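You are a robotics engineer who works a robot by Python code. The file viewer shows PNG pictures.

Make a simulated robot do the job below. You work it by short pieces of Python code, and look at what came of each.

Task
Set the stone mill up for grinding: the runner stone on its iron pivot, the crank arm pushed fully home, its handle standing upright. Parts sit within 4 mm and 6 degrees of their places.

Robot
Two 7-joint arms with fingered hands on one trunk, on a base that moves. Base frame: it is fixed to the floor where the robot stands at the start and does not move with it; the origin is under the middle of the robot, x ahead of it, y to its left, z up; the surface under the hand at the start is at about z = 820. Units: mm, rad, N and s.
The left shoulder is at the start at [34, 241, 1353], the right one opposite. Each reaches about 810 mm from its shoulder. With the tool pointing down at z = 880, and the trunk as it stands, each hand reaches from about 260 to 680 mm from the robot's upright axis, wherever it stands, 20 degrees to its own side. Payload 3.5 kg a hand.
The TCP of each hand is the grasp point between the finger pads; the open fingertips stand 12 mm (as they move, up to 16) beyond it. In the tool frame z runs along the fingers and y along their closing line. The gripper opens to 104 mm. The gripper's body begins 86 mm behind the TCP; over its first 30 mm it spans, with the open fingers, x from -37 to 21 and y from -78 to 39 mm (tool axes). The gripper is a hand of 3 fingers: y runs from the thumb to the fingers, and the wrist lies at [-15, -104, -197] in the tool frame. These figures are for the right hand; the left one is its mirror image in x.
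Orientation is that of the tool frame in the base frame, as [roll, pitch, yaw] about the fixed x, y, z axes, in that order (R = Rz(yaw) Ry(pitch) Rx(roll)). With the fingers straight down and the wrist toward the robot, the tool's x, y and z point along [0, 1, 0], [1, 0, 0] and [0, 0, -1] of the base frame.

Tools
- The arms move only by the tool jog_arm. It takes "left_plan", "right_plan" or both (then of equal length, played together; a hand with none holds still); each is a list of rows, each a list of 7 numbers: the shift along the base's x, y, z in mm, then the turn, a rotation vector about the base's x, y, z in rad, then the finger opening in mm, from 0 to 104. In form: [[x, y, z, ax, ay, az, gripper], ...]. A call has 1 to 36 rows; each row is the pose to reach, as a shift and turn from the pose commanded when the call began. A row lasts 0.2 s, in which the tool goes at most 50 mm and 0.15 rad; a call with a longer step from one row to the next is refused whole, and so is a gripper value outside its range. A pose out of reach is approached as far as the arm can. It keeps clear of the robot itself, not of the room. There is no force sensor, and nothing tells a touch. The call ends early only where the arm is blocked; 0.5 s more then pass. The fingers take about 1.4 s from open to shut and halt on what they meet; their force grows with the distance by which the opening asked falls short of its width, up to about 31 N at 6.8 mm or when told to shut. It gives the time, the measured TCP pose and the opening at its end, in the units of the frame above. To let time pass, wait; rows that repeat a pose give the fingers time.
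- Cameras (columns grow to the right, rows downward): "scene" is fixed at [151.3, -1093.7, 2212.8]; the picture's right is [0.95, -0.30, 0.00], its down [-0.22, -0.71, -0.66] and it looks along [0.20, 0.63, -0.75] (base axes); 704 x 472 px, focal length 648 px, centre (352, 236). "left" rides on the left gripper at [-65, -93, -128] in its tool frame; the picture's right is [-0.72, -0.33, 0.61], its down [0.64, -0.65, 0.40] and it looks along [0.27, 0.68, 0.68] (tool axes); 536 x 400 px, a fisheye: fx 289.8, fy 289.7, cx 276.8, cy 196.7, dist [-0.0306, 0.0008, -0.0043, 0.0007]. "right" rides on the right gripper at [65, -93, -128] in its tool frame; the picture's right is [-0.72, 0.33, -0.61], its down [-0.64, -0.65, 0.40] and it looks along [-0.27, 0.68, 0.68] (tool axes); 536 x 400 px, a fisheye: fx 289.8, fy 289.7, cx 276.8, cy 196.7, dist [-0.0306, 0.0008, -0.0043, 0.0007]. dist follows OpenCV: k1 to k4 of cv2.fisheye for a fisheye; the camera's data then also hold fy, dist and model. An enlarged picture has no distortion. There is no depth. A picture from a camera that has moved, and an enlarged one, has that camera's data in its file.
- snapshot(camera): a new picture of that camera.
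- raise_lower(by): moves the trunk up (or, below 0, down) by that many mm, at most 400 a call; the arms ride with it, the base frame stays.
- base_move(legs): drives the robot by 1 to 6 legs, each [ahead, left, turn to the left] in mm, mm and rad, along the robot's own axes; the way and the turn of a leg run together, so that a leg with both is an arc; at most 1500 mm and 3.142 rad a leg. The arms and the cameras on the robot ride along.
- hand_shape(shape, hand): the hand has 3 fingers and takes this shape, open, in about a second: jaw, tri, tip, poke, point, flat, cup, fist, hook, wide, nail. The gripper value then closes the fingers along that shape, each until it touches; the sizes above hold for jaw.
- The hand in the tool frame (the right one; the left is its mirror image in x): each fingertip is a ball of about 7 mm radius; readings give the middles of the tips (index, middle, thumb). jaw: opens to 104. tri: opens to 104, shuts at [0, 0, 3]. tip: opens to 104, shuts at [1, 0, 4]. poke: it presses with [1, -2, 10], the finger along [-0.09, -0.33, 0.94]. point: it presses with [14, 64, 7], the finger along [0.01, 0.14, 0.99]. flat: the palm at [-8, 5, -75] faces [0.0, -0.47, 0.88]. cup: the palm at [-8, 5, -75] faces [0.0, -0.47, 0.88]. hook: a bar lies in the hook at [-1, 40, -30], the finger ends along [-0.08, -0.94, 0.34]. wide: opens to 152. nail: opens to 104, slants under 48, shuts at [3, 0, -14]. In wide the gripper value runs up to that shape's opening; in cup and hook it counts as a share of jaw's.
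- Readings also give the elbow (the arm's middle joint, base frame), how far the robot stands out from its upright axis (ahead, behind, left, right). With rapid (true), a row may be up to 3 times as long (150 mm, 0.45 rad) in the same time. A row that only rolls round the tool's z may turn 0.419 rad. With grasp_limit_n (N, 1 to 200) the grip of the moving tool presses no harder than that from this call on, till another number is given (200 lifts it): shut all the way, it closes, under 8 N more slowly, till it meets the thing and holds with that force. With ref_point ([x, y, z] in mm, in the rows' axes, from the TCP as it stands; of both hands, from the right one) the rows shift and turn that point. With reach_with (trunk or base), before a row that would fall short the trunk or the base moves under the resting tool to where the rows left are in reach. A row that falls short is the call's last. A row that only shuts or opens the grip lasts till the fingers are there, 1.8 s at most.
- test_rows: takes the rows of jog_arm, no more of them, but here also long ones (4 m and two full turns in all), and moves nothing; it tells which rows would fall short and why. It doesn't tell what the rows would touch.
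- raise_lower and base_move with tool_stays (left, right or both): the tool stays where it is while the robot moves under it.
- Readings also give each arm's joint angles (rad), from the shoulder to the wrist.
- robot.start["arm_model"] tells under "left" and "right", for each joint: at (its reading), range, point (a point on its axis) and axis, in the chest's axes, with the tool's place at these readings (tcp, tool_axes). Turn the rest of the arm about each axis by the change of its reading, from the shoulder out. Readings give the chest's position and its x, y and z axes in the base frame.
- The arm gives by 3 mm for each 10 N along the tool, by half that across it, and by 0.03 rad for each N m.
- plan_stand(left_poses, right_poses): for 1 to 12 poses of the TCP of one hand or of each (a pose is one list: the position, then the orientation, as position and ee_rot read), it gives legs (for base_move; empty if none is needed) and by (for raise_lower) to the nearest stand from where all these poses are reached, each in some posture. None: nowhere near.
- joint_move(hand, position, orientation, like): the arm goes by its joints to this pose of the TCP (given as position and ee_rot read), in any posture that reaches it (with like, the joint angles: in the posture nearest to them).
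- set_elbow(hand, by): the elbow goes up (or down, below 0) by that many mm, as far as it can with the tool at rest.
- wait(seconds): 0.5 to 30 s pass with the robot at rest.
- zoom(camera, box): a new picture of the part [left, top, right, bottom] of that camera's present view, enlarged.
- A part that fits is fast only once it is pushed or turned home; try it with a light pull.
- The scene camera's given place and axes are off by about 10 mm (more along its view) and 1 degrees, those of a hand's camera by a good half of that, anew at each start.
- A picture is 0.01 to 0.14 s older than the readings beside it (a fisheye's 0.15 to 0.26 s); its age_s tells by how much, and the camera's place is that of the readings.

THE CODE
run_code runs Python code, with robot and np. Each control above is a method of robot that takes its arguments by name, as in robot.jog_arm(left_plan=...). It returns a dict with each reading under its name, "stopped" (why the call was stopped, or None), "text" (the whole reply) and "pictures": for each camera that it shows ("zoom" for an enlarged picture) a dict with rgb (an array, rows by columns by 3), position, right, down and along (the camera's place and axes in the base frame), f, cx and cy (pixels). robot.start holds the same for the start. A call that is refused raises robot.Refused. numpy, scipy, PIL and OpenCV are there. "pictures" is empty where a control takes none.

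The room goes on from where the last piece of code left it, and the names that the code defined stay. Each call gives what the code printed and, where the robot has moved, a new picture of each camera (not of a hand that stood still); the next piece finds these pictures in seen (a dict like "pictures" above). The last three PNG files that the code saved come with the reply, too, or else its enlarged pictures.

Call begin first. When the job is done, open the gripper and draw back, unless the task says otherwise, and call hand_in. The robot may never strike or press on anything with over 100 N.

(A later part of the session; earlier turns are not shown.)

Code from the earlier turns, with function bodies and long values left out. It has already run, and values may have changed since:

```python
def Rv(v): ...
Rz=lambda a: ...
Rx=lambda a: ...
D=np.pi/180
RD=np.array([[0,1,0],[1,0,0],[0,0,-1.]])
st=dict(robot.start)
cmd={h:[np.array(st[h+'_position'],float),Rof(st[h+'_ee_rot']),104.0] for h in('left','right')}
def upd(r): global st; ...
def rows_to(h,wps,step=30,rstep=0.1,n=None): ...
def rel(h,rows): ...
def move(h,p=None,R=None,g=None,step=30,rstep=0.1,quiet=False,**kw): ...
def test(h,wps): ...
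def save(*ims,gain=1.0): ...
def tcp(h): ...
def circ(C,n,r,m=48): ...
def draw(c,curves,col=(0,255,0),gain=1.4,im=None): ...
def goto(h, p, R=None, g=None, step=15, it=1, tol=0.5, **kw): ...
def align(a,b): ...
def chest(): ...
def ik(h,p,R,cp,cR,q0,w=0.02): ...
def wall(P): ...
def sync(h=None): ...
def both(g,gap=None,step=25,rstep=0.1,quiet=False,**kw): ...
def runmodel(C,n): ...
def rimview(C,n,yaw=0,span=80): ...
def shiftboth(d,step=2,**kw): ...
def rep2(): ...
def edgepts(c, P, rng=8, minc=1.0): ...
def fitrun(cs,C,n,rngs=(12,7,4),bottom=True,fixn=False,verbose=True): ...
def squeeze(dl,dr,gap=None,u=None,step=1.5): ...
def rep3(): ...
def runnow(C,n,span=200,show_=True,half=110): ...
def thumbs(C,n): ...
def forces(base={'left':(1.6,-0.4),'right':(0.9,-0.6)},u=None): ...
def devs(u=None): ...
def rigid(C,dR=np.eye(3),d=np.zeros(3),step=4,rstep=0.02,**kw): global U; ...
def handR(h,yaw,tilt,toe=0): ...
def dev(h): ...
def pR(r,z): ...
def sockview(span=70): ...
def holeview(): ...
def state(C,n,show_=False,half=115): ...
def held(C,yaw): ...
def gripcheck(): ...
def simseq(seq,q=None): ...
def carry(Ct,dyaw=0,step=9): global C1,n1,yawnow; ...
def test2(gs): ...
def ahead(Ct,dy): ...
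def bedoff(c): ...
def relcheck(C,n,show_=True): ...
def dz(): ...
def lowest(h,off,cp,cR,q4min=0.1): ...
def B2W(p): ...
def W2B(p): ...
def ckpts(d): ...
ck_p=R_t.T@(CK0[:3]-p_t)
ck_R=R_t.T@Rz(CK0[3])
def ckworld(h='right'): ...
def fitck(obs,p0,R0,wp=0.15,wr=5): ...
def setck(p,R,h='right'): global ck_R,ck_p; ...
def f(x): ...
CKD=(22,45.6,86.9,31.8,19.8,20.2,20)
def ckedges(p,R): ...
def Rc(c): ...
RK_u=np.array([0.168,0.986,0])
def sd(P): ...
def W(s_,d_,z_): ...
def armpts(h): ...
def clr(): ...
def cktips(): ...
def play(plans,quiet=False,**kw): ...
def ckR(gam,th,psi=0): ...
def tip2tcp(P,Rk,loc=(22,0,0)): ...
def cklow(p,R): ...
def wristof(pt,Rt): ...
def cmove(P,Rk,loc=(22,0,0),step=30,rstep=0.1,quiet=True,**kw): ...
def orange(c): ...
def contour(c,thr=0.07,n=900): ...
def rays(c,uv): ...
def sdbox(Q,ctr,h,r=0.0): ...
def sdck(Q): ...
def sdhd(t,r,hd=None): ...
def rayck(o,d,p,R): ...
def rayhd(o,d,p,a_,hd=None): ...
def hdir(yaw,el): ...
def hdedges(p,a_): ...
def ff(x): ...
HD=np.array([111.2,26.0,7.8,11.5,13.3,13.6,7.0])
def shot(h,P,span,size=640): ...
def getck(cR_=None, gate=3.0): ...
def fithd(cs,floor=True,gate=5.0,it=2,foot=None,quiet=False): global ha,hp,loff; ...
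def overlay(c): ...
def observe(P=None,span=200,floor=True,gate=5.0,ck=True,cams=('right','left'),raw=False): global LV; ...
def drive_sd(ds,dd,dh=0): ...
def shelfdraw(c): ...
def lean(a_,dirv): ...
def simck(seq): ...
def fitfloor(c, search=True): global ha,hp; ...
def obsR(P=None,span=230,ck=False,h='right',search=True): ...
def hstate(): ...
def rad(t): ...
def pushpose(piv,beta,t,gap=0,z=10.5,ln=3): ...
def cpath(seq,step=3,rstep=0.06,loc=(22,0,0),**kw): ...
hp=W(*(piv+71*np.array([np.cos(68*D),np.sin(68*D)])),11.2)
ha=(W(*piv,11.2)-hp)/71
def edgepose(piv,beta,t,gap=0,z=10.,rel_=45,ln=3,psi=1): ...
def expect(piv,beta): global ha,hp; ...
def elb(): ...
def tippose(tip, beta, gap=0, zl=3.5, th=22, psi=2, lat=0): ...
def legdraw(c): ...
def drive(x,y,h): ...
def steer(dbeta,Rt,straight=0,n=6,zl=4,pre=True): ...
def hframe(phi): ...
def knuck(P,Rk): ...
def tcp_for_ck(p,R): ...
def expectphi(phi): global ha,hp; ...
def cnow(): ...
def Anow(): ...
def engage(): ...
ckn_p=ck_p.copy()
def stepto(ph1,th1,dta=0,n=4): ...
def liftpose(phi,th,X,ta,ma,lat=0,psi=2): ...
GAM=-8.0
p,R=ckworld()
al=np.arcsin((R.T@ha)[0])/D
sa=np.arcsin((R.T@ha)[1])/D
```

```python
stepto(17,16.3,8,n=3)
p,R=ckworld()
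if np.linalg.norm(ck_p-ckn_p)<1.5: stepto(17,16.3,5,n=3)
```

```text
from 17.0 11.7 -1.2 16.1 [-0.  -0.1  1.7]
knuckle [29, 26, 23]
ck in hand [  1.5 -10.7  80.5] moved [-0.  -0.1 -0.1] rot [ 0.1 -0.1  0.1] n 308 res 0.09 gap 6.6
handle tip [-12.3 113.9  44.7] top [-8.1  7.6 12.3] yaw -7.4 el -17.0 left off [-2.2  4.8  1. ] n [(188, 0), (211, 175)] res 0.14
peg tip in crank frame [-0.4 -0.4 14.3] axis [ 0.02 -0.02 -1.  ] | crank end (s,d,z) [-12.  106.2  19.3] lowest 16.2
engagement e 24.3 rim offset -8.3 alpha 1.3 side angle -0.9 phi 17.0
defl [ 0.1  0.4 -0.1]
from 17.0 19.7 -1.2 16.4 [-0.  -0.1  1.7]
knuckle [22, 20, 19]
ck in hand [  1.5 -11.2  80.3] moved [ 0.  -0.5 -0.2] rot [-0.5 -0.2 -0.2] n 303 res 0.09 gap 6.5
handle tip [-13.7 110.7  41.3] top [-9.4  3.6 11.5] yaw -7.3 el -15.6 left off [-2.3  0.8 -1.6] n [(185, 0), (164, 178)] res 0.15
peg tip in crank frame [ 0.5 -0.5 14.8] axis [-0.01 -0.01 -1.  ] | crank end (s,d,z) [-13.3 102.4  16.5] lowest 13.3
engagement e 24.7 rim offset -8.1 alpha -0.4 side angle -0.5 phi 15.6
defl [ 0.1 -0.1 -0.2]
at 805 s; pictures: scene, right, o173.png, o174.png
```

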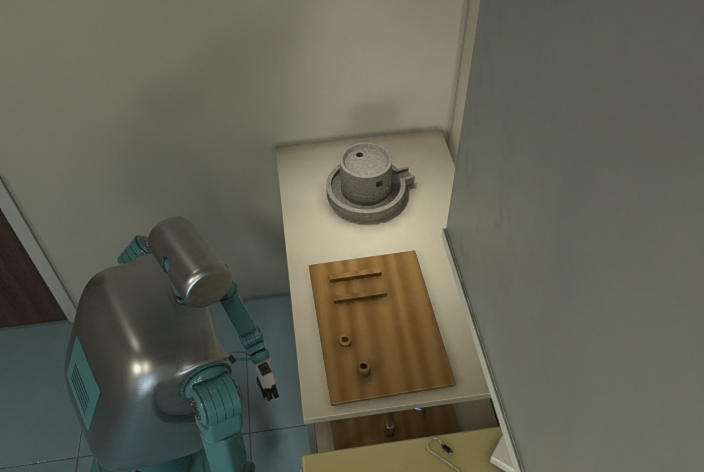

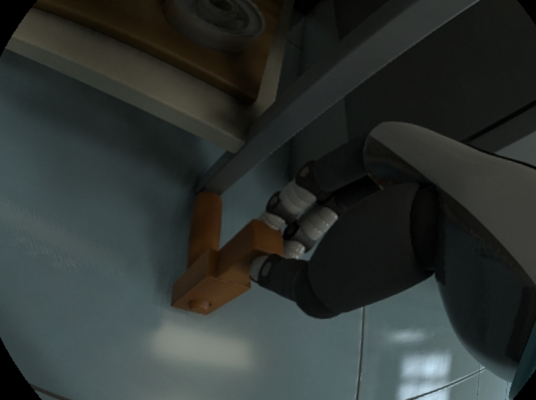

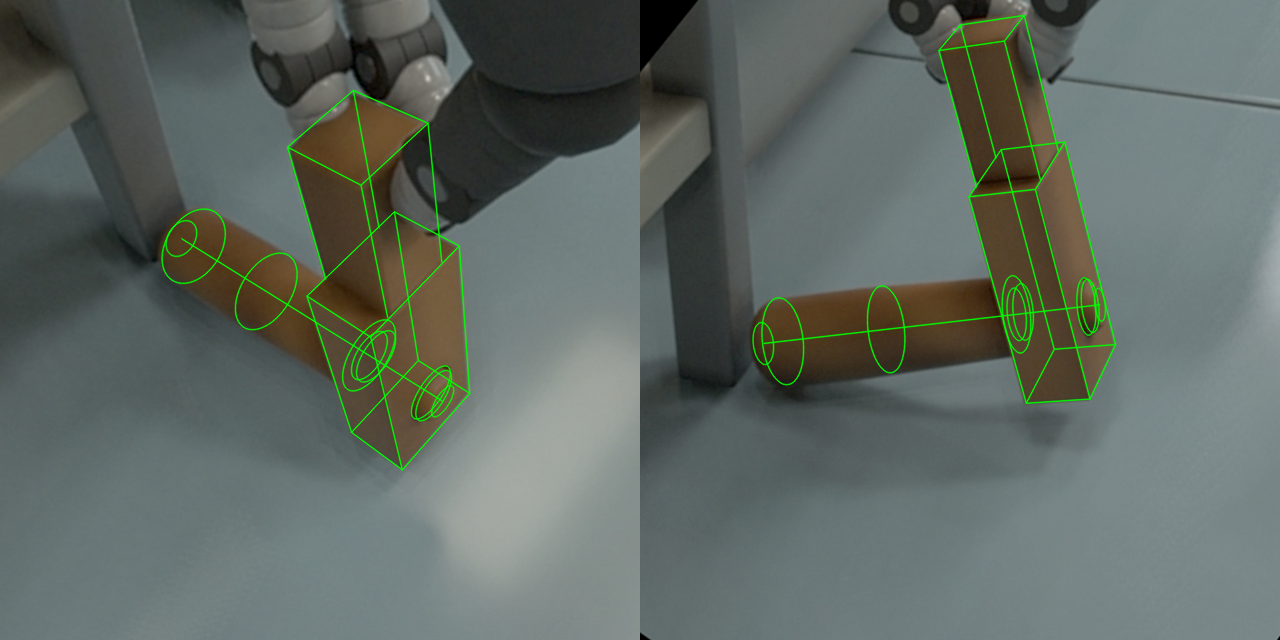

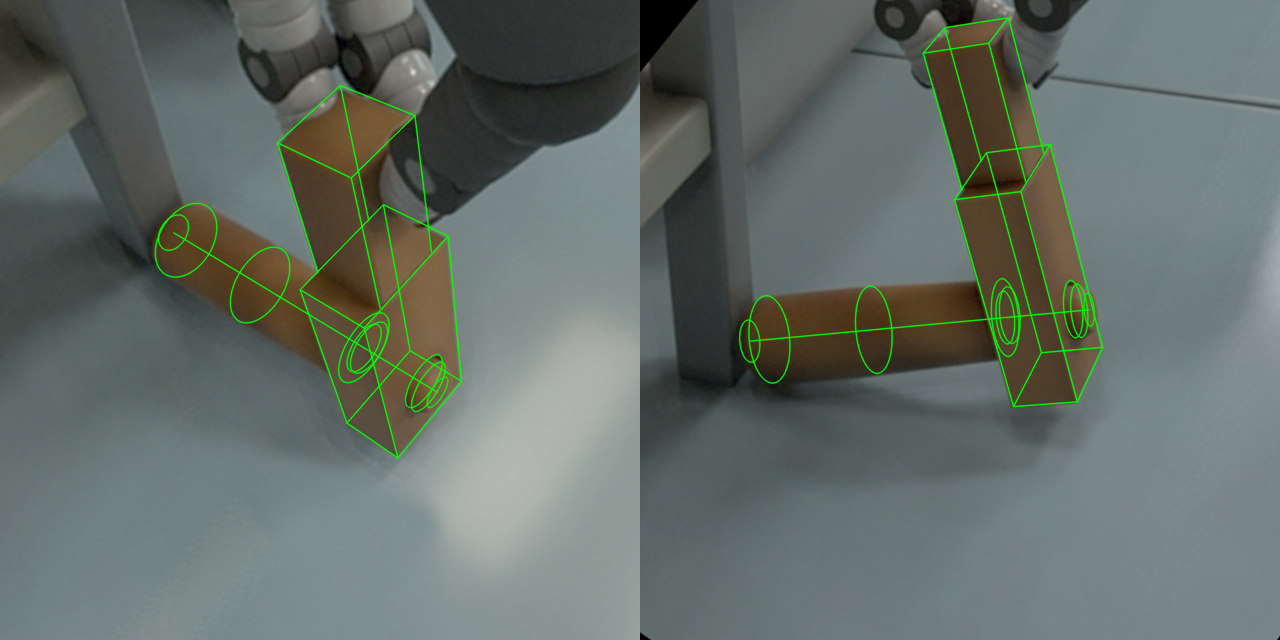

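```python
P,Rk=cnow(); print(sd(P))
seq=[(W(-13,104,26),ckR(GAM,12,2)),(W(-13,107,45),ckR(GAM,6,2)),(W(-13,112,85),ckR(GAM,2,2))]
simck(seq); print([round(knuck(*a_)) for a_ in seq]); r=test('right',[tip2tcp(*a_) for a_ in seq])
if 'every row' in r['text']:
    cpath(seq[:2],step=3,rstep=0.025); upd(robot.wait(seconds=0.6)); elb()
    p,R=ckworld(); a0=shot('left',p-R[:,2]*40,190)
    cpath(seq[2:],step=6,rstep=0.025); upd(robot.wait(seconds=0.8)); elb()
    p,R=ckworld(); hp=p+R[:,2]*15; ha=-R[:,2]; ha=ha+np.array([0,0,-0.05]); ha/=np.linalg.norm(ha)
    observe(P=p-R[:,2]*30,span=190,floor=False,gate=6); engage(); print('defl',(ck_p-ckn_p).round(1)); save(a0,gain=1.7)
```

```text
[-13.416 100.565  18.792]
tip [-13. 104.  26.] e 0.0 q4 0.56 elb [-47. 213. 603.] forearm d 201.0 wr [-14. 194. 326.] low 23.4
tip [-13. 107.  45.] e 0.0 q4 0.67 elb [-62. 236. 609.] forearm d 231.0 wr [-15. 228. 333.] low 43.4
tip [-13. 112.  85.] e 0.0 q4 0.98 elb [-102.  268.  630.] forearm d 256.0 wr [-15. 252. 364.] low 84.1
[33, 52, 68]
every row is in reach
right fingertips at the last pose, as now bent (base frame): [[134.0, -416.0, 187.0], [115.0, -427.0, 186.0], [108.0, -412.0, 186.0]]
   elb [-62. 237. 609.] wr [-13. 227. 334.] cam [ 63. 185. 272.] q [ 0.16  0.23 -0.69  0.68 -1.47 -0.76  2.84]
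   elb [-101.  268.  630.] wr [-14. 251. 365.] cam [ 62. 204. 306.] q [-0.01  0.3  -0.64  0.99 -1.43 -0.86  2.71]
ck in hand [  1.1 -10.2  80.7] moved [-0.4  0.9  0.4] rot [0.3 0.6 0.5] n 260 res 0.07 gap 6.5
handle tip [-14.5 126.7 106.8] top [-11.3  15.7 100.1] yaw -8.1 el -3.4 left off [-2.   1.2 -0.3] n [(186, 0), (171, 166)] res 0.17
peg tip in crank frame [-0.5 -0.5 15.3] axis [ 0.03 -0.   -1.  ] | crank end (s,d,z) [-14.1 112.   84. ] lowest 83.4
engagement e 25.5 rim offset -8.0 alpha 2.0 side angle -0.2 phi 3.4
defl [-0.3  0.8  0.1]
at 812 s; pictures: scene, right, o175.png, o176.png
```

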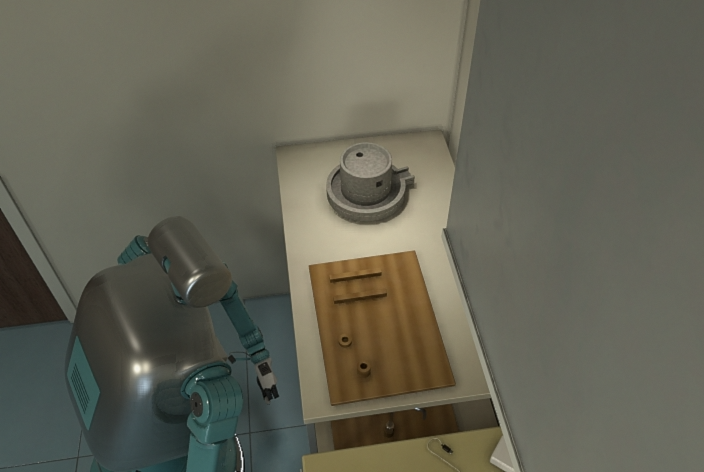

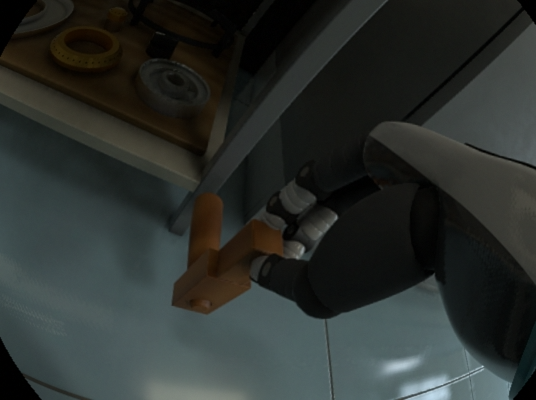

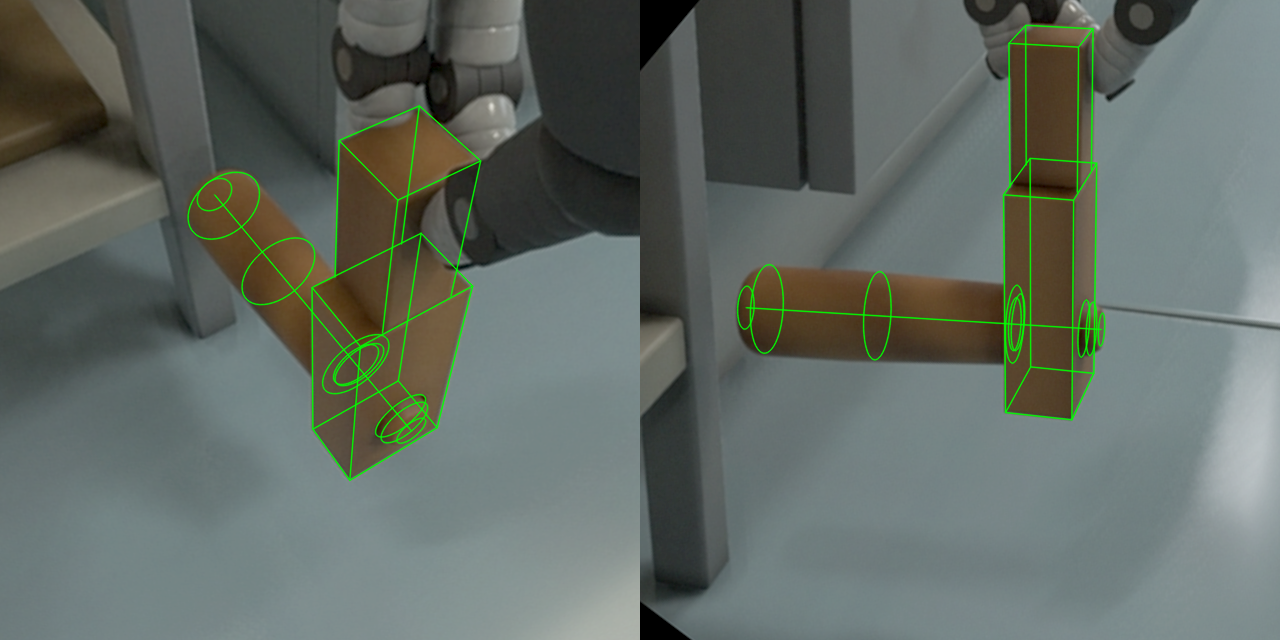

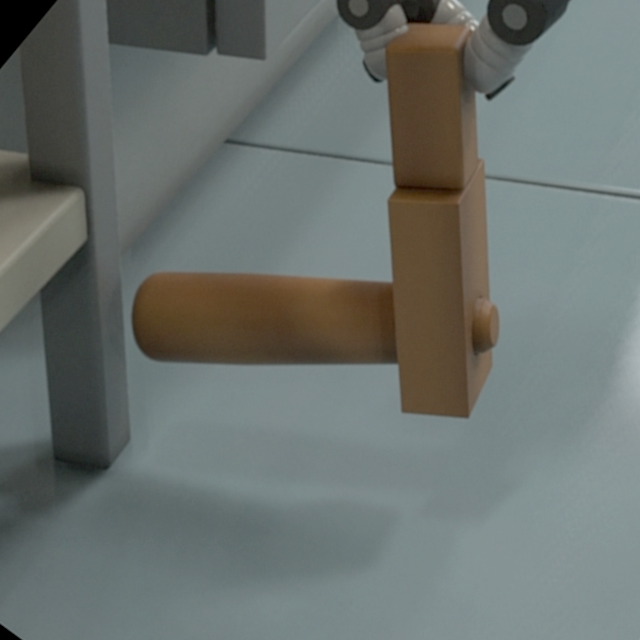

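```python
seq=[(W(-13,116,130),ckR(GAM,-6,2))]
r=test('right',[tip2tcp(*a_) for a_ in seq])
if 'every row' in r['text']: cpath(seq,step=8,rstep=0.03)
drive_sd(40,250); clr(); print(st['right_finger_gap'])
for i in range(4):
    upd(robot.raise_lower(by=100)); s_=st['stopped']; upd(robot.wait(seconds=0.5)); sync(); print(s_,st['chest position'],st['right_finger_gap']); clr()
    if s_ or min(sd(armpts('right'))[1,1],sd(armpts('left'))[1,1])<130: break
getck(); cktips()
```

```text
every row is in reach
right fingertips at the last pose, as now bent (base frame): [[116.0, -414.0, 233.0], [97.0, -424.0, 230.0], [90.0, -409.0, 229.0]]
drive None [-433.5, -101.5, 0.257]
   left (s,d,z) sh/elb/wr/cam/tcp (491, 635, 898) (601, 499, 650) (537, 411, 392) (473, 471, 333) (373, 360, 249) wall 346 q [ 1.15  0.22 -2.25  0.82  0.56  0.63  0.24]
   right (s,d,z) sh/elb/wr/cam/tcp (54, 435, 898) (-79, 541, 647) (25, 540, 387) (101, 486, 337) (17, 380, 231) wall  q [-0.13  0.32 -0.67  1.12 -1.55 -1.05  2.77]
6.5
None [-312.6, -73.7, 1005.8] 6.5
   left (s,d,z) sh/elb/wr/cam/tcp (471, 677, 999) (545, 545, 736) (536, 411, 491) (472, 471, 431) (372, 359, 348) wall 402 q [ 0.89  0.13 -1.82  0.48 -0.09  0.78  0.6 ]
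   right (s,d,z) sh/elb/wr/cam/tcp (33, 477, 999) (-93, 568, 739) (24, 539, 487) (100, 485, 436) (17, 379, 330) wall  q [-0.22  0.31 -0.62  1.17 -1.48 -0.98  2.66]
None [-353.7, -83.3, 1107.8] 6.5
   left (s,d,z) sh/elb/wr/cam/tcp (455, 716, 1103) (504, 553, 853) (543, 398, 622) (481, 454, 556) (384, 336, 478) wall 403 q [ 0.8   0.02 -1.46  0.22 -0.48  0.94  0.66]
   right (s,d,z) sh/elb/wr/cam/tcp (17, 515, 1103) (-96, 595, 834) (25, 539, 588) (101, 485, 537) (17, 379, 432) wall  q [-0.28  0.29 -0.56  1.17 -1.46 -0.92  2.57]
None [-387.0, -92.3, 1206.5] 6.5
   left (s,d,z) sh/elb/wr/cam/tcp (440, 747, 1204) (497, 563, 970) (546, 391, 754) (487, 441, 681) (393, 317, 609) wall 400 q [ 0.79  0.01 -1.35  0.21 -0.6   0.95  0.68]
   right (s,d,z) sh/elb/wr/cam/tcp (3, 546, 1204) (-97, 615, 927) (24, 540, 686) (101, 485, 635) (17, 379, 530) wall  q [-0.32  0.26 -0.51  1.15 -1.44 -0.86  2.5 ]
None [-407.7, -98.3, 1307.9] 6.5
   left (s,d,z) sh/elb/wr/cam/tcp (431, 766, 1307) (494, 570, 1084) (548, 386, 881) (491, 431, 804) (398, 303, 737) wall 398 q [ 0.77  0.01 -1.21  0.22 -0.74  0.96  0.69]
   right (s,d,z) sh/elb/wr/cam/tcp (-6, 565, 1307) (-96, 627, 1024) (25, 538, 788) (101, 484, 737) (17, 378, 632) wall  q [-0.35  0.23 -0.47  1.13 -1.43 -0.82  2.45]
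ck in hand [  1.  -10.1  80.6] moved [-0.1  0.1 -0.1] rot [-0.2  0.2  0.2] n 255 res 0.06 gap 6.5
   tip in crank frame [-79.3   3.4 -12.7]
   tip in crank frame [-78.9  16.4   5. ]
   tip in crank frame [-78.9   2.8  14.3]
at 826 s; pictures: scene, right, left, 2564_zoom.png
```

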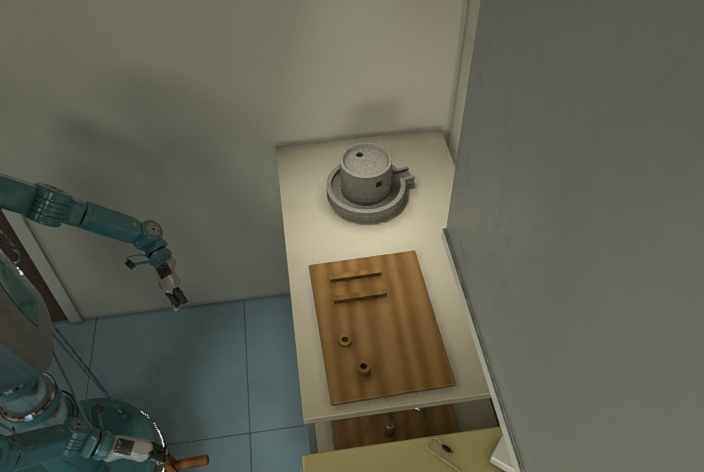

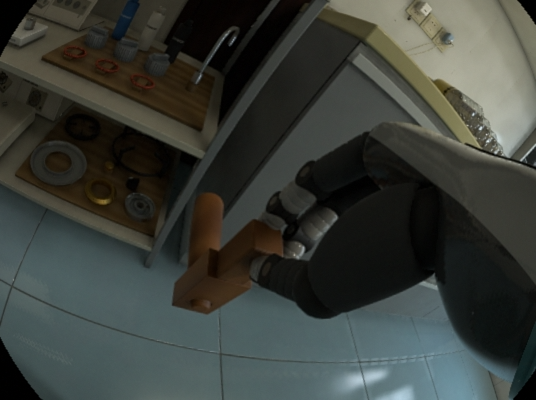

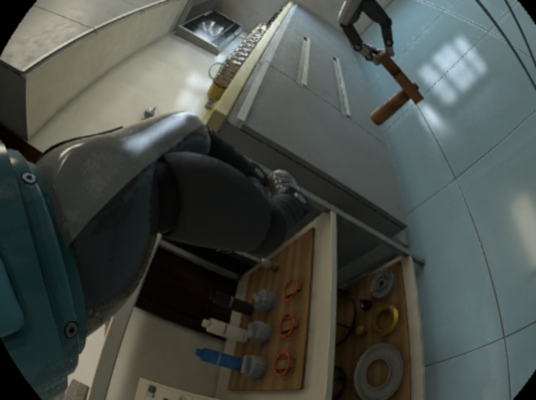

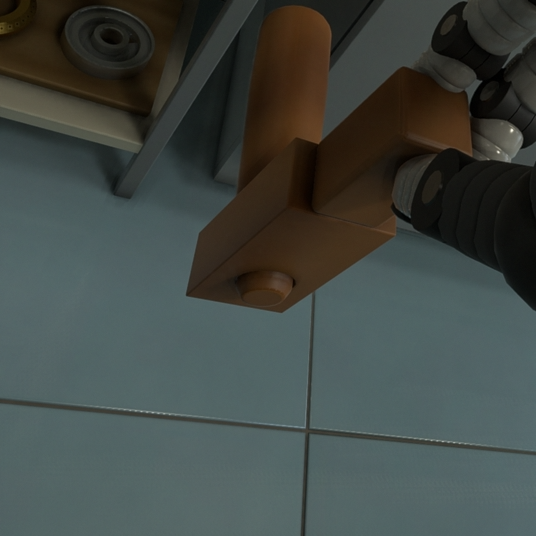

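```python
bx,by,bh=st['robot x, y, heading']
Rr=cmd['right'][1]; print(W2B(cmd['right'][0]),W2B(cmd['left'][0]))
wr=[(B2W((460,-280,820)),Rr),(B2W((490,-260,980)),Rr),(B2W((490,-240,1100)),Rz(15*D)@Rr)]
wl=[(B2W((470,170,900)),Rz(bh-50*D)@RD@Rx(-10*D)),(B2W((460,210,1100)),Rz(bh-25*D)@RD)]
for h,w_ in(('right',wr),('left',wl)):
    r=robot.test_rows(**{h+'_plan':rel(h,rows_to(h,w_,n=2))}); print(h,r['text'][:160])
    if 'every row' in r['text']:
        for p_,R_ in w_:
            r=move(h,p_,R_,step=25,rstep=0.08,quiet=True)
            if r['stopped']: break
        clr()
print(st['right_finger_gap'])
```

```text
[ 224.633 -300.242  630.254] [450.533  16.648 737.224]
right every row is in reach
right fingertips at the last pose, as now bent (base frame): [[122.0, -203.0, 1102.0], [105.0, -218.0, 1099.0], [96.0, -205.0, 1098.0]]
   left (s,d,z) sh/elb/wr/cam/tcp (431, 766, 1307) (492, 568, 1085) (549, 385, 881) (490, 430, 804) (398, 303, 738) wall 398 q [ 0.78  0.   -1.2   0.2  -0.74  0.97  0.68]
   right (s,d,z) sh/elb/wr/cam/tcp (-6, 566, 1307) (-9, 410, 1046) (149, 318, 1259) (236, 285, 1208) (182, 162, 1102) wall  q [ 0.46  0.25 -0.3   2.28 -0.2  -1.82  0.73]
left every row is in reach
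left fingertips at the last pose, as now bent (base frame): [[-47.0, 214.0, 1156.0], [-46.0, 229.0, 1155.0], [-27.0, 195.0, 1118.0]]
   left (s,d,z) sh/elb/wr/cam/tcp (431, 769, 1304) (702, 705, 1425) (595, 480, 1297) (515, 470, 1228) (579, 377, 1100) wall 246 q [ 2.36  0.87 -2.5   2.13  1.21 -0.58  0.96]
   right (s,d,z) sh/elb/wr/cam/tcp (-6, 568, 1304) (-9, 412, 1045) (149, 321, 1257) (236, 288, 1206) (182, 165, 1101) wall  q [ 0.47  0.26 -0.3   2.28 -0.2  -1.83  0.74]
6.5
at 839 s; pictures: scene, right, left
```

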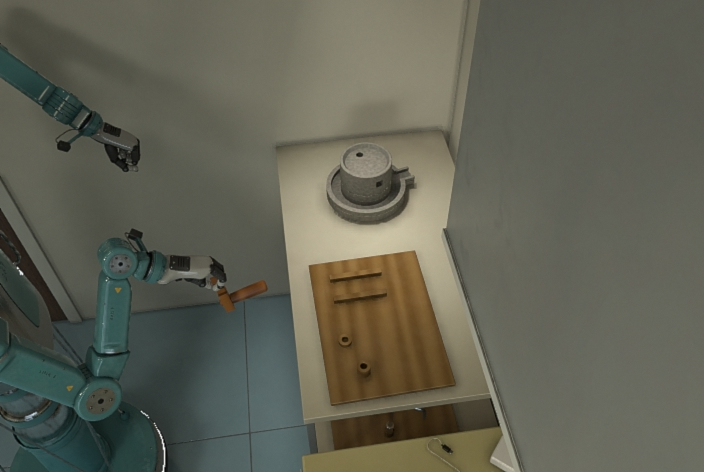

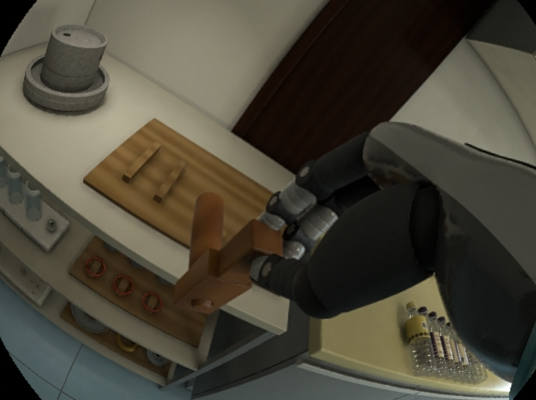

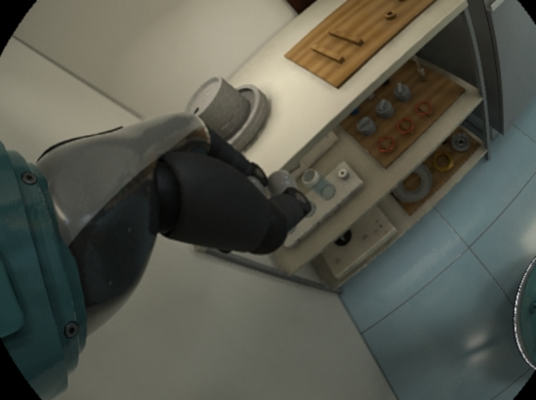

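```python
for i in range(3):
    upd(robot.set_elbow(hand='left',by=-95)); gripcheck()
    if st['stopped'] or wall(np.array(st['left_elbow']))<150: break
upd(robot.hand_shape(shape='tri',hand='left')); cmd['left'][2]=104
upd(robot.wait(seconds=0.6)); sync()
drive(-330,-60,0); gripcheck()
drive(0,-40,0); gripcheck(); print(st['left_position'],st['right_position'],st['right_finger_gap'])
```

```text
elbows [-356.9, 428.3, 1330.2] [-174.7, -356.5, 1044.7] wall 217 q [1.831, 1.077, -1.833, 2.131, 1.175, -0.942, 0.759] [0.466, 0.253, -0.298, 2.281, -0.199, -1.827, 0.733]
   elbows [-358.1, 419.8, 1238.9] [-176.7, -357.1, 1049.4] wall 225 q [1.155, 1.031, -1.042, 2.128, 1.077, -1.25, 0.59] [0.456, 0.257, -0.3, 2.276, -0.201, -1.815, 0.74]
   elbows [-347.6, 370.0, 1139.4] [-177.5, -354.9, 1046.1] wall 272 q [0.742, 0.744, -0.461, 2.128, 0.913, -1.6, 0.363] [0.459, 0.257, -0.3, 2.278, -0.199, -1.82, 0.738]
drive None [-326.6, -63.1, -0.005]
   elbows [-119.1, 371.7, 1139.6] [-145.7, -371.4, 1047.1] wall 231 q [0.745, 0.744, -0.464, 2.128, 0.913, -1.6, 0.365] [0.459, 0.257, -0.3, 2.278, -0.199, -1.82, 0.738]
drive None [-2.6, -40.1, -0.005]
   elbows [204.9, 398.3, 1143.1] [178.4, -343.7, 1043.8] wall 148 q [0.745, 0.744, -0.464, 2.128, 0.913, -1.6, 0.365] [0.459, 0.257, -0.3, 2.278, -0.199, -1.82, 0.738]
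[458.1, 172.5, 1098.1] [484.3, -276.7, 1100.9] 6.5
at 858 s; pictures: scene, right, left
```

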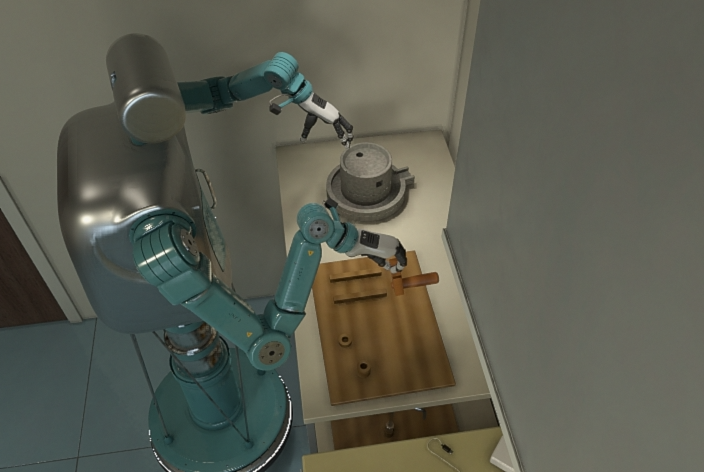

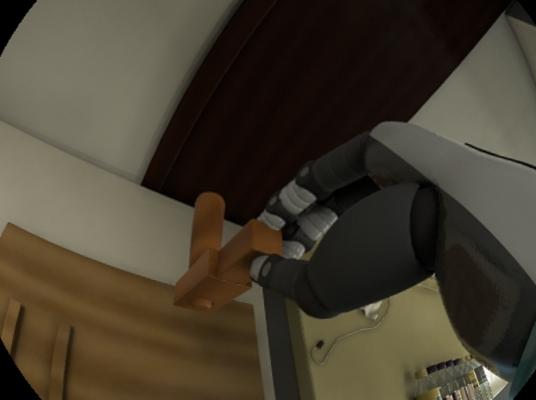

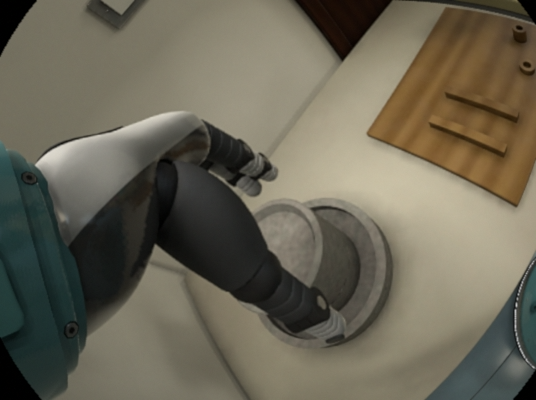

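```python
ckn_p=ck_p.copy(); ckn_R=ck_R.copy()
def simarm(h,wps,n=3):
    cp,cR=chest(); q=np.array(st[h+'_joint angles']); rows=rows_to(h,[(p_,R_,None) for p_,R_ in wps],n=n)
    for i,(p_,R_,_) in enumerate(rows):
        q,e,pts=ik(h,p_,R_,cp,cR,q)
        if i%n==n-1: print('  ',h,'tcp',p_.round(),'e',round(e),'elb',pts[3].round(),'wr',pts[5].round(),'cam',(p_+R_@np.array([65 if h=='right' else -65,-93,-128])).round(),'wall',round(wall(pts[3])),'q',q.round(2))
    r=robot.test_rows(**{h+'_plan':rel(h,rows)}); ok='every row' in r['text']
    if not ok: print(r['text'][:300])
    return ok
def run(h,wps,step=25,rstep=0.1,chunk=6,zmin=930,wmin=100):
    rows=rows_to(h,[(p_,R_,None) for p_,R_ in wps],step,rstep)
    for i in range(0,len(rows),chunk):
        r=play({h:rows[i:i+chunk]},quiet=True); e=np.array(st[h+'_elbow'])
        if r['stopped']: return False
        if (e[2]<zmin and e[0]>190) or (h=='left' and wall(e)<wmin): print('elbow guard',e); return False
    return True
Rho=ckR(75,-38,0); Pho=np.array([505,-165,960.])
wr=[tip2tcp([500,-230,985],ckR(45,-15,0)),tip2tcp(Pho,Rho,loc=(0,0,0))]
if simarm('right',wr): run('right',wr,step=15,rstep=0.07); gripcheck(); print(st['right_finger_gap'])
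axh=-Rho[:,2]; top=Pho+axh*96
zl=-axh; yl=np.cross([0,0,1.],zl); yl/=np.linalg.norm(yl); 
if yl[0]<0: yl=-yl
Rl=np.c_[np.cross(yl,zl),yl,zl]; Rl=Rv(zl*(-25*D))@Rl if (Rv(zl*(-25*D))@Rl)[2,1]>0 else Rv(zl*(25*D))@Rl
print(Rl.round(2))
wl=[(top+axh*130+[0,0,30],Rl),(top+axh*60,Rl)]
ok=simarm('left',wl)
```

```text
right tcp [ 481. -258. 1083.] e 0 elb [ 119. -432. 1057.] wr [ 343. -374. 1214.] cam [ 336. -277. 1171.] wall 981 q [ 0.26  0.53  0.02  2.13  0.92 -1.19 -0.01]
   right tcp [ 497. -220. 1020.] e 0 elb [ 152. -377. 1043.] wr [ 426. -425. 1071.] cam [ 374. -334. 1055.] wall 921 q [ 0.37  0.32  0.1   1.43  1.69 -1.3  -1.06]
   elbows [204.9, 398.3, 1143.1] [149.3, -399.2, 1052.6] wall 148 q [0.745, 0.744, -0.464, 2.128, 0.913, -1.6, 0.365] [0.358, 0.419, -0.012, 1.433, 1.812, -1.199, -1.084]
6.6
[[ 0.55  0.81 -0.2 ]
 [ 0.43 -0.49 -0.76]
 [-0.71  0.33 -0.62]]
   left tcp [ 551.    7. 1129.] e 0 elb [ 259.  272. 1109.] wr [ 515.  214. 1205.] cam [ 466.  122. 1223.] wall 263 q [ 0.81  0.26 -0.32  1.36  1.45 -1.19 -0.08]
   left tcp [ 537.  -46. 1056.] e 0 elb [ 238.  241. 1080.] wr [ 501.  161. 1132.] cam [ 452.   68. 1150.] wall 298 q [ 0.69  0.16 -0.38  1.31  1.39 -1.06 -0.2 ]
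at 865 s; pictures: scene, right
```

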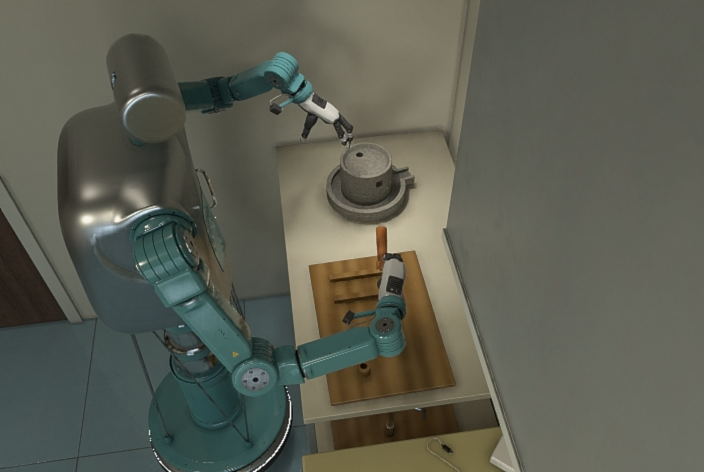

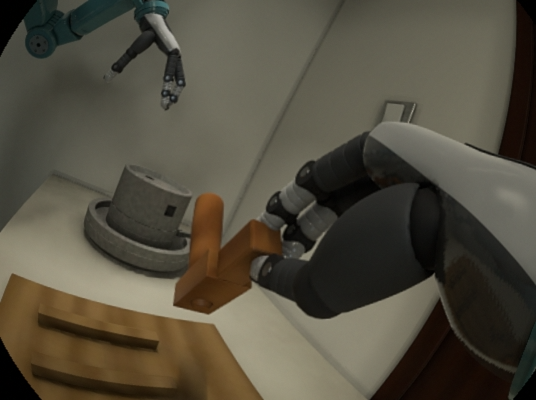

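```python
if ok: run('left',wl,step=25,rstep=0.1)
move('left',None,None,g=60,quiet=True); upd(robot.wait(seconds=0.8)); gripcheck()
getck(gate=4); p,R=ckworld(); hp=p+R[:,2]*15.5; ha=-R[:,2]
a0=shot('right',hp+ha*70,200,700); a1=shot('left',hp+ha*70,150,700); loff=np.zeros(3)
def tipcurves(h):
    pt,Rt=tcp(h); return [circ(pt+Rt@np.array(t),Rt[:,2],7) for t in st[h+'_fingertips']]
save(draw(a0,hdedges(hp,ha)+ckedges(p,R)+tipcurves('left')),draw(a1,hdedges(hp,ha)+ckedges(p,R)+tipcurves('left')))
```

```text
elbows [237.7, 256.8, 1082.0] [149.3, -399.2, 1052.6] wall 282 q [0.702, 0.215, -0.45, 1.333, 1.452, -0.997, -0.176] [0.358, 0.419, -0.014, 1.435, 1.808, -1.197, -1.079]
ck in hand [  4.9 -14.6  69.3] moved [  3.9  -4.5 -11.4] rot [-0.6 -1.1 -1.1] n 254 res 0.8 gap 6.6
at 873 s; pictures: scene, left, o177.png
```

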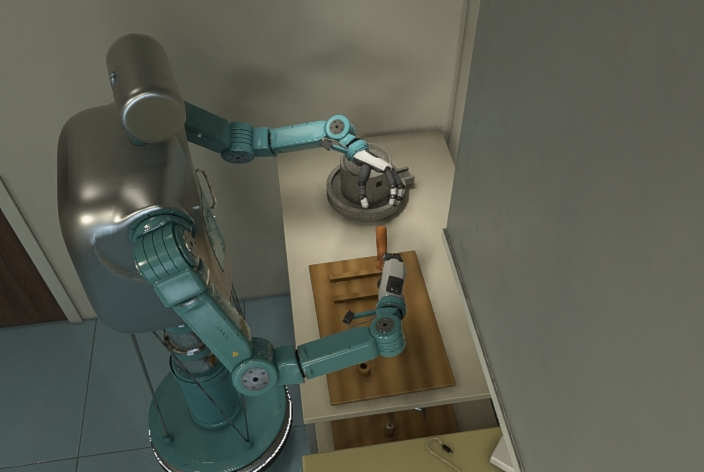

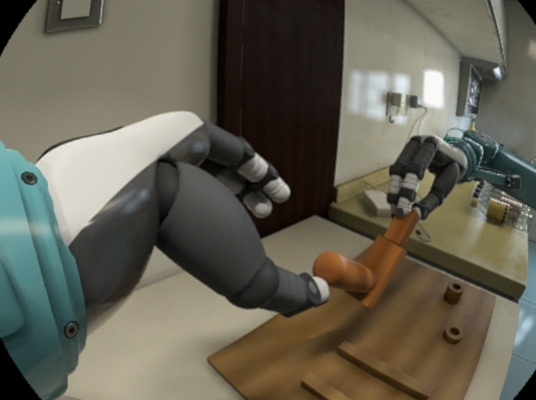

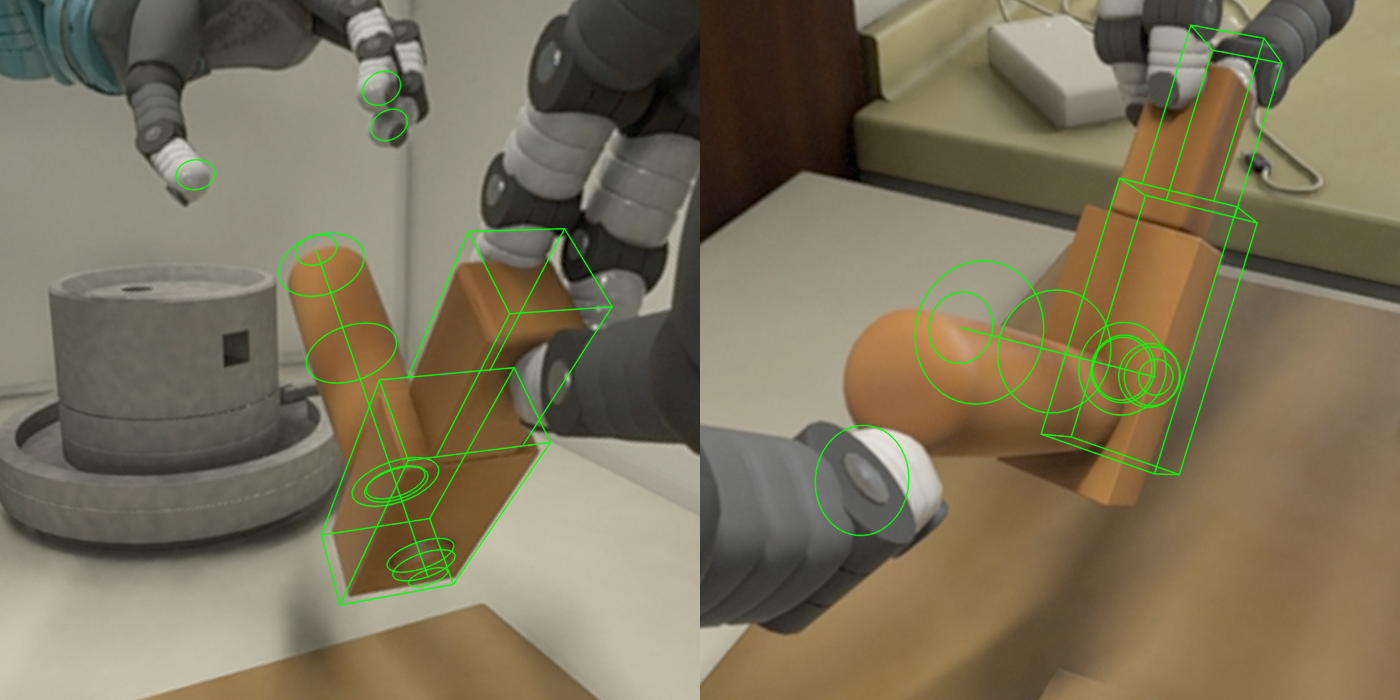

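```python
ck_p=ckn_p.copy(); ck_R=ckn_R.copy()
o_=orange(a0); print(o_[330,350],o_[250,260],o_[560,200],o_[500,420],o_[680,450]); o_=orange(a1); print(o_[370,200],o_[280,200],o_[600,500],o_[300,420])
_contour=contour
THR=0.17
def contour(c,thr=None,n=900): return _contour(c,THR if thr is None else thr)
p,R=ckworld(); hp=p+R[:,2]*15.5; ha=-R[:,2]
getck(gate=2.5); p,R=ckworld(); hp=p+R[:,2]*15.5; ha=-R[:,2]
save(draw(a0,hdedges(hp,ha)+ckedges(p,R)+tipcurves('left')),draw(a1,hdedges(hp,ha)+ckedges(p,R)+tipcurves('left')))
```

```text
0.37282717 0.060679987 0.062038243 0.3842857 0.25840223
0.33729497 0.08002022 0.24978215 0.39056465
ck in hand [ 0.3 -9.9 80.7] moved [-0.7  0.2  0.1] rot [0.2 0.  0.8] n 263 res 0.07 gap 6.6
at 873 s; pictures: o178.png
```

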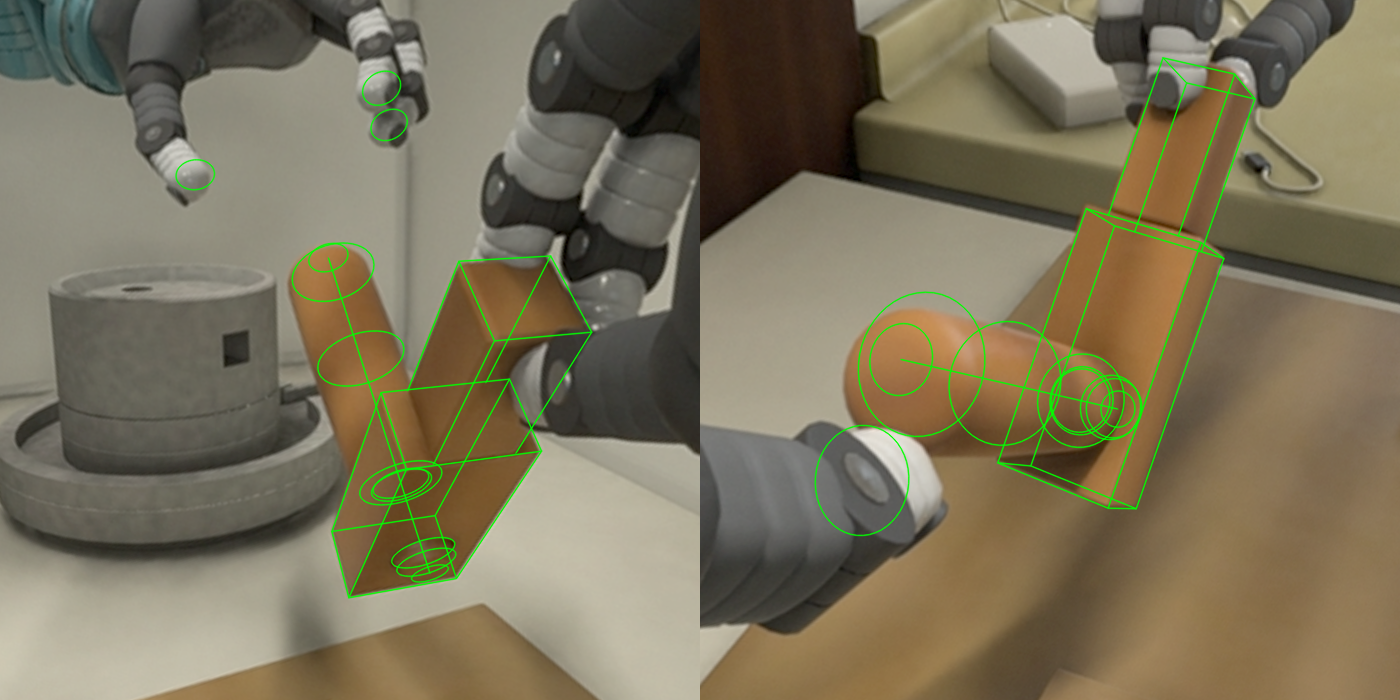

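```python
a0['who']='right'; a1['who']='left'
fithd([a0,a1],floor=False,gate=5); p,R=ckworld(); print((R.T@(hp-p)).round(1),(R.T@ha).round(3))
if np.linalg.norm(R.T@(hp-p)-[0,0,15.5])>3 or (R.T@ha)[2]>-0.995:
    ha=-R[:,2]+R[:,0]*0.04; ha/=np.linalg.norm(ha); hp=p-ha*15.5; print('using model')
top=hp+ha*HD[0]
Rl=align(Rl[:,2],-ha)@Rl
Pg=top-ha*17
move('left',None,None,g=48,quiet=True)
goto('left',Pg+ha*30+Rl@np.array([-0.5,0,0]),Rl,step=12)
goto('left',Pg+Rl@np.array([-0.5,0,0]),Rl,step=8)
a0=shot('right',top-ha*15,90,700); a1=shot('left',top-ha*15,90,700)
save(draw(a0,hdedges(hp,ha)+tipcurves('left')),draw(a1,hdedges(hp,ha)+tipcurves('left')))
```

```text
handle tip [ 276.9 -222.4  952.7] top [ 368.2 -232.1 1015.4] yaw 74.3 el 34.3 left off [ 1.4 -9.7 -5.9] n [(176, 0), (182, 199)] res 0.21
[-4.7 -2.3 17.2] [ 0.066  0.009 -0.999]
using model
left at [ 528.52   -79.324 1023.518] err [ 1.499 -0.66  -0.056] rot [-0.204  0.029 -0.182] read [527.1, -79.4, 1022.7] gap 48.0
left at [ 517.923 -101.431 1004.506] err [-2.723  0.725 -1.531] rot [-0.062 -0.029 -0.077] read [517.9, -102.5, 1004.4] gap 48.0
at 879 s; pictures: scene, left, o179.png
```

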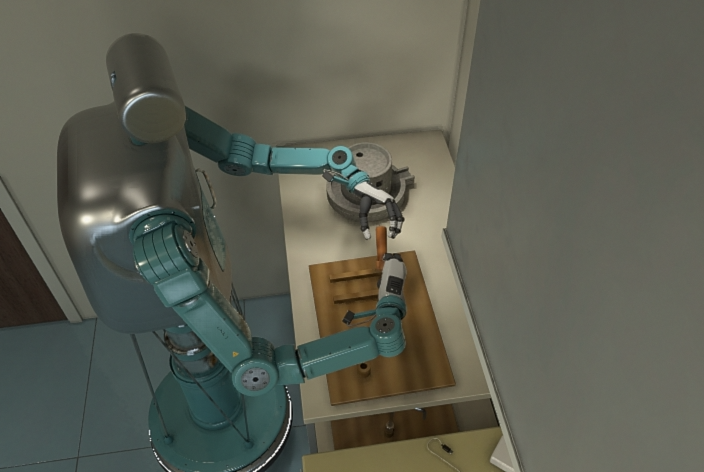

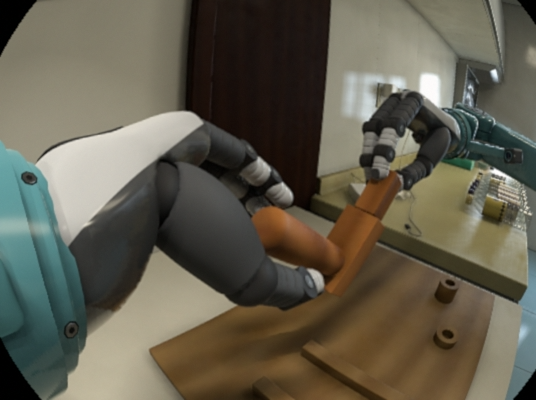

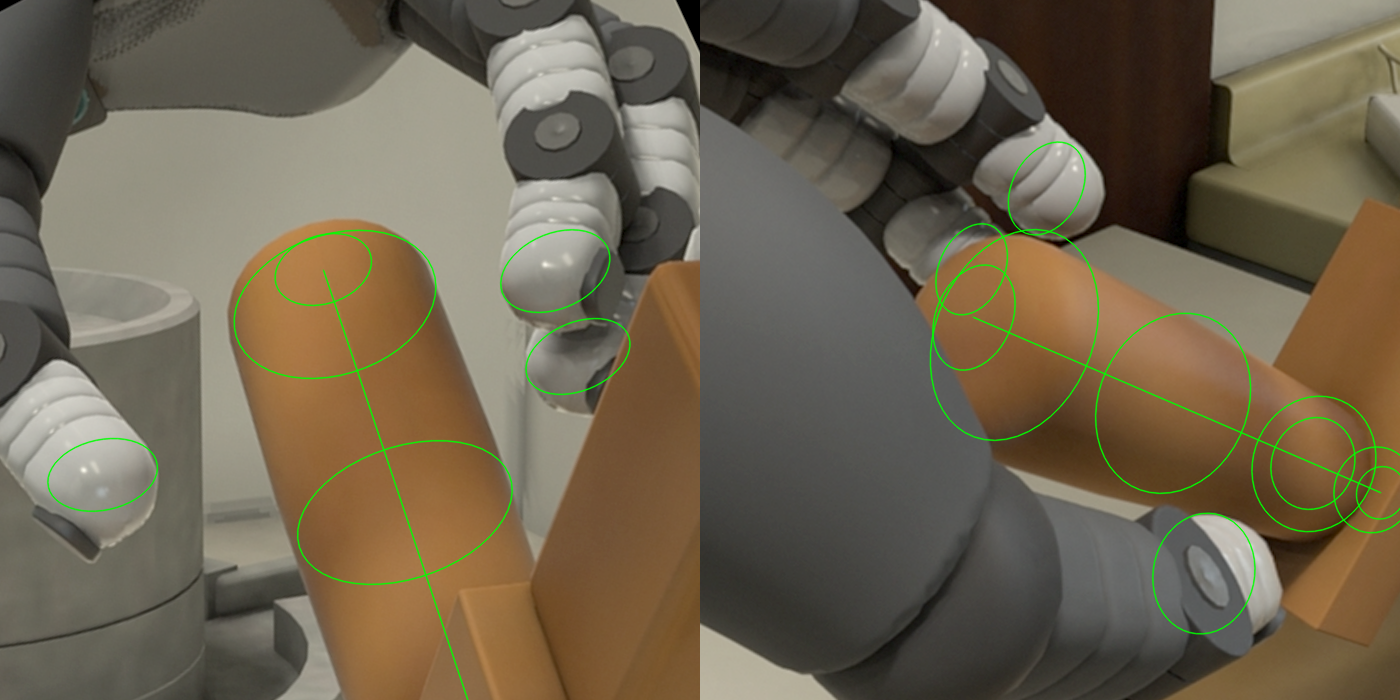

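```python
pt,Rt=tcp('left'); print('handle axis in left tool frame',(Rt.T@(top-ha*20-pt)).round(1),st['left_fingertips'])
c_=Rt.T@(top-ha*20-pt); tp=np.array(st['left_fingertips']); mid=np.array([(tp[0,0]+tp[1,0])/4+tp[2,0]/2,0.5,0])
dv=Rt@np.array([c_[0]-mid[0],c_[1]-mid[1],0]); print(dv)
move('left',cmd['left'][0]+dv*0.7,None,g=34,step=3,quiet=True); upd(robot.wait(seconds=0.6))
a0=shot('right',top-ha*15,90,600); a1=shot('left',top-ha*15,90,600)
move('left',None,None,g=0,grasp_limit_n=15,quiet=True); upd(robot.wait(seconds=0.8)); print(st['left_finger_gap'],st['left_fingertips'])
getck(gate=3); cktips()
b0=shot('right',top-ha*15,90,600); b1=shot('left',top-ha*15,90,600); save(a0,a1); save(b0,b1)
```

```text
handle axis in left tool frame [0.6 3.1 2.1] [[-8.0, 30.4, 4.0], [8.7, 30.3, 4.4], [0.1, -31.8, 3.0]]
[ 2.276 -1.086  0.626]
21.0 [[-9.5, 16.8, 3.8], [8.7, 18.4, 3.4], [0.0, -17.3, 4.1]]
ck in hand [-0.  -9.5 80.9] moved [-0.4  0.4  0.2] rot [-0.2  0.3  0.4] n 263 res 0.07 gap 6.6
   tip in crank frame [-79.5   3.7 -12.8]
   tip in crank frame [-78.8  16.7   4.8]
   tip in crank frame [-79.2   3.1  14.2]
at 883 s; pictures: scene, left, o180.png, o181.png
```

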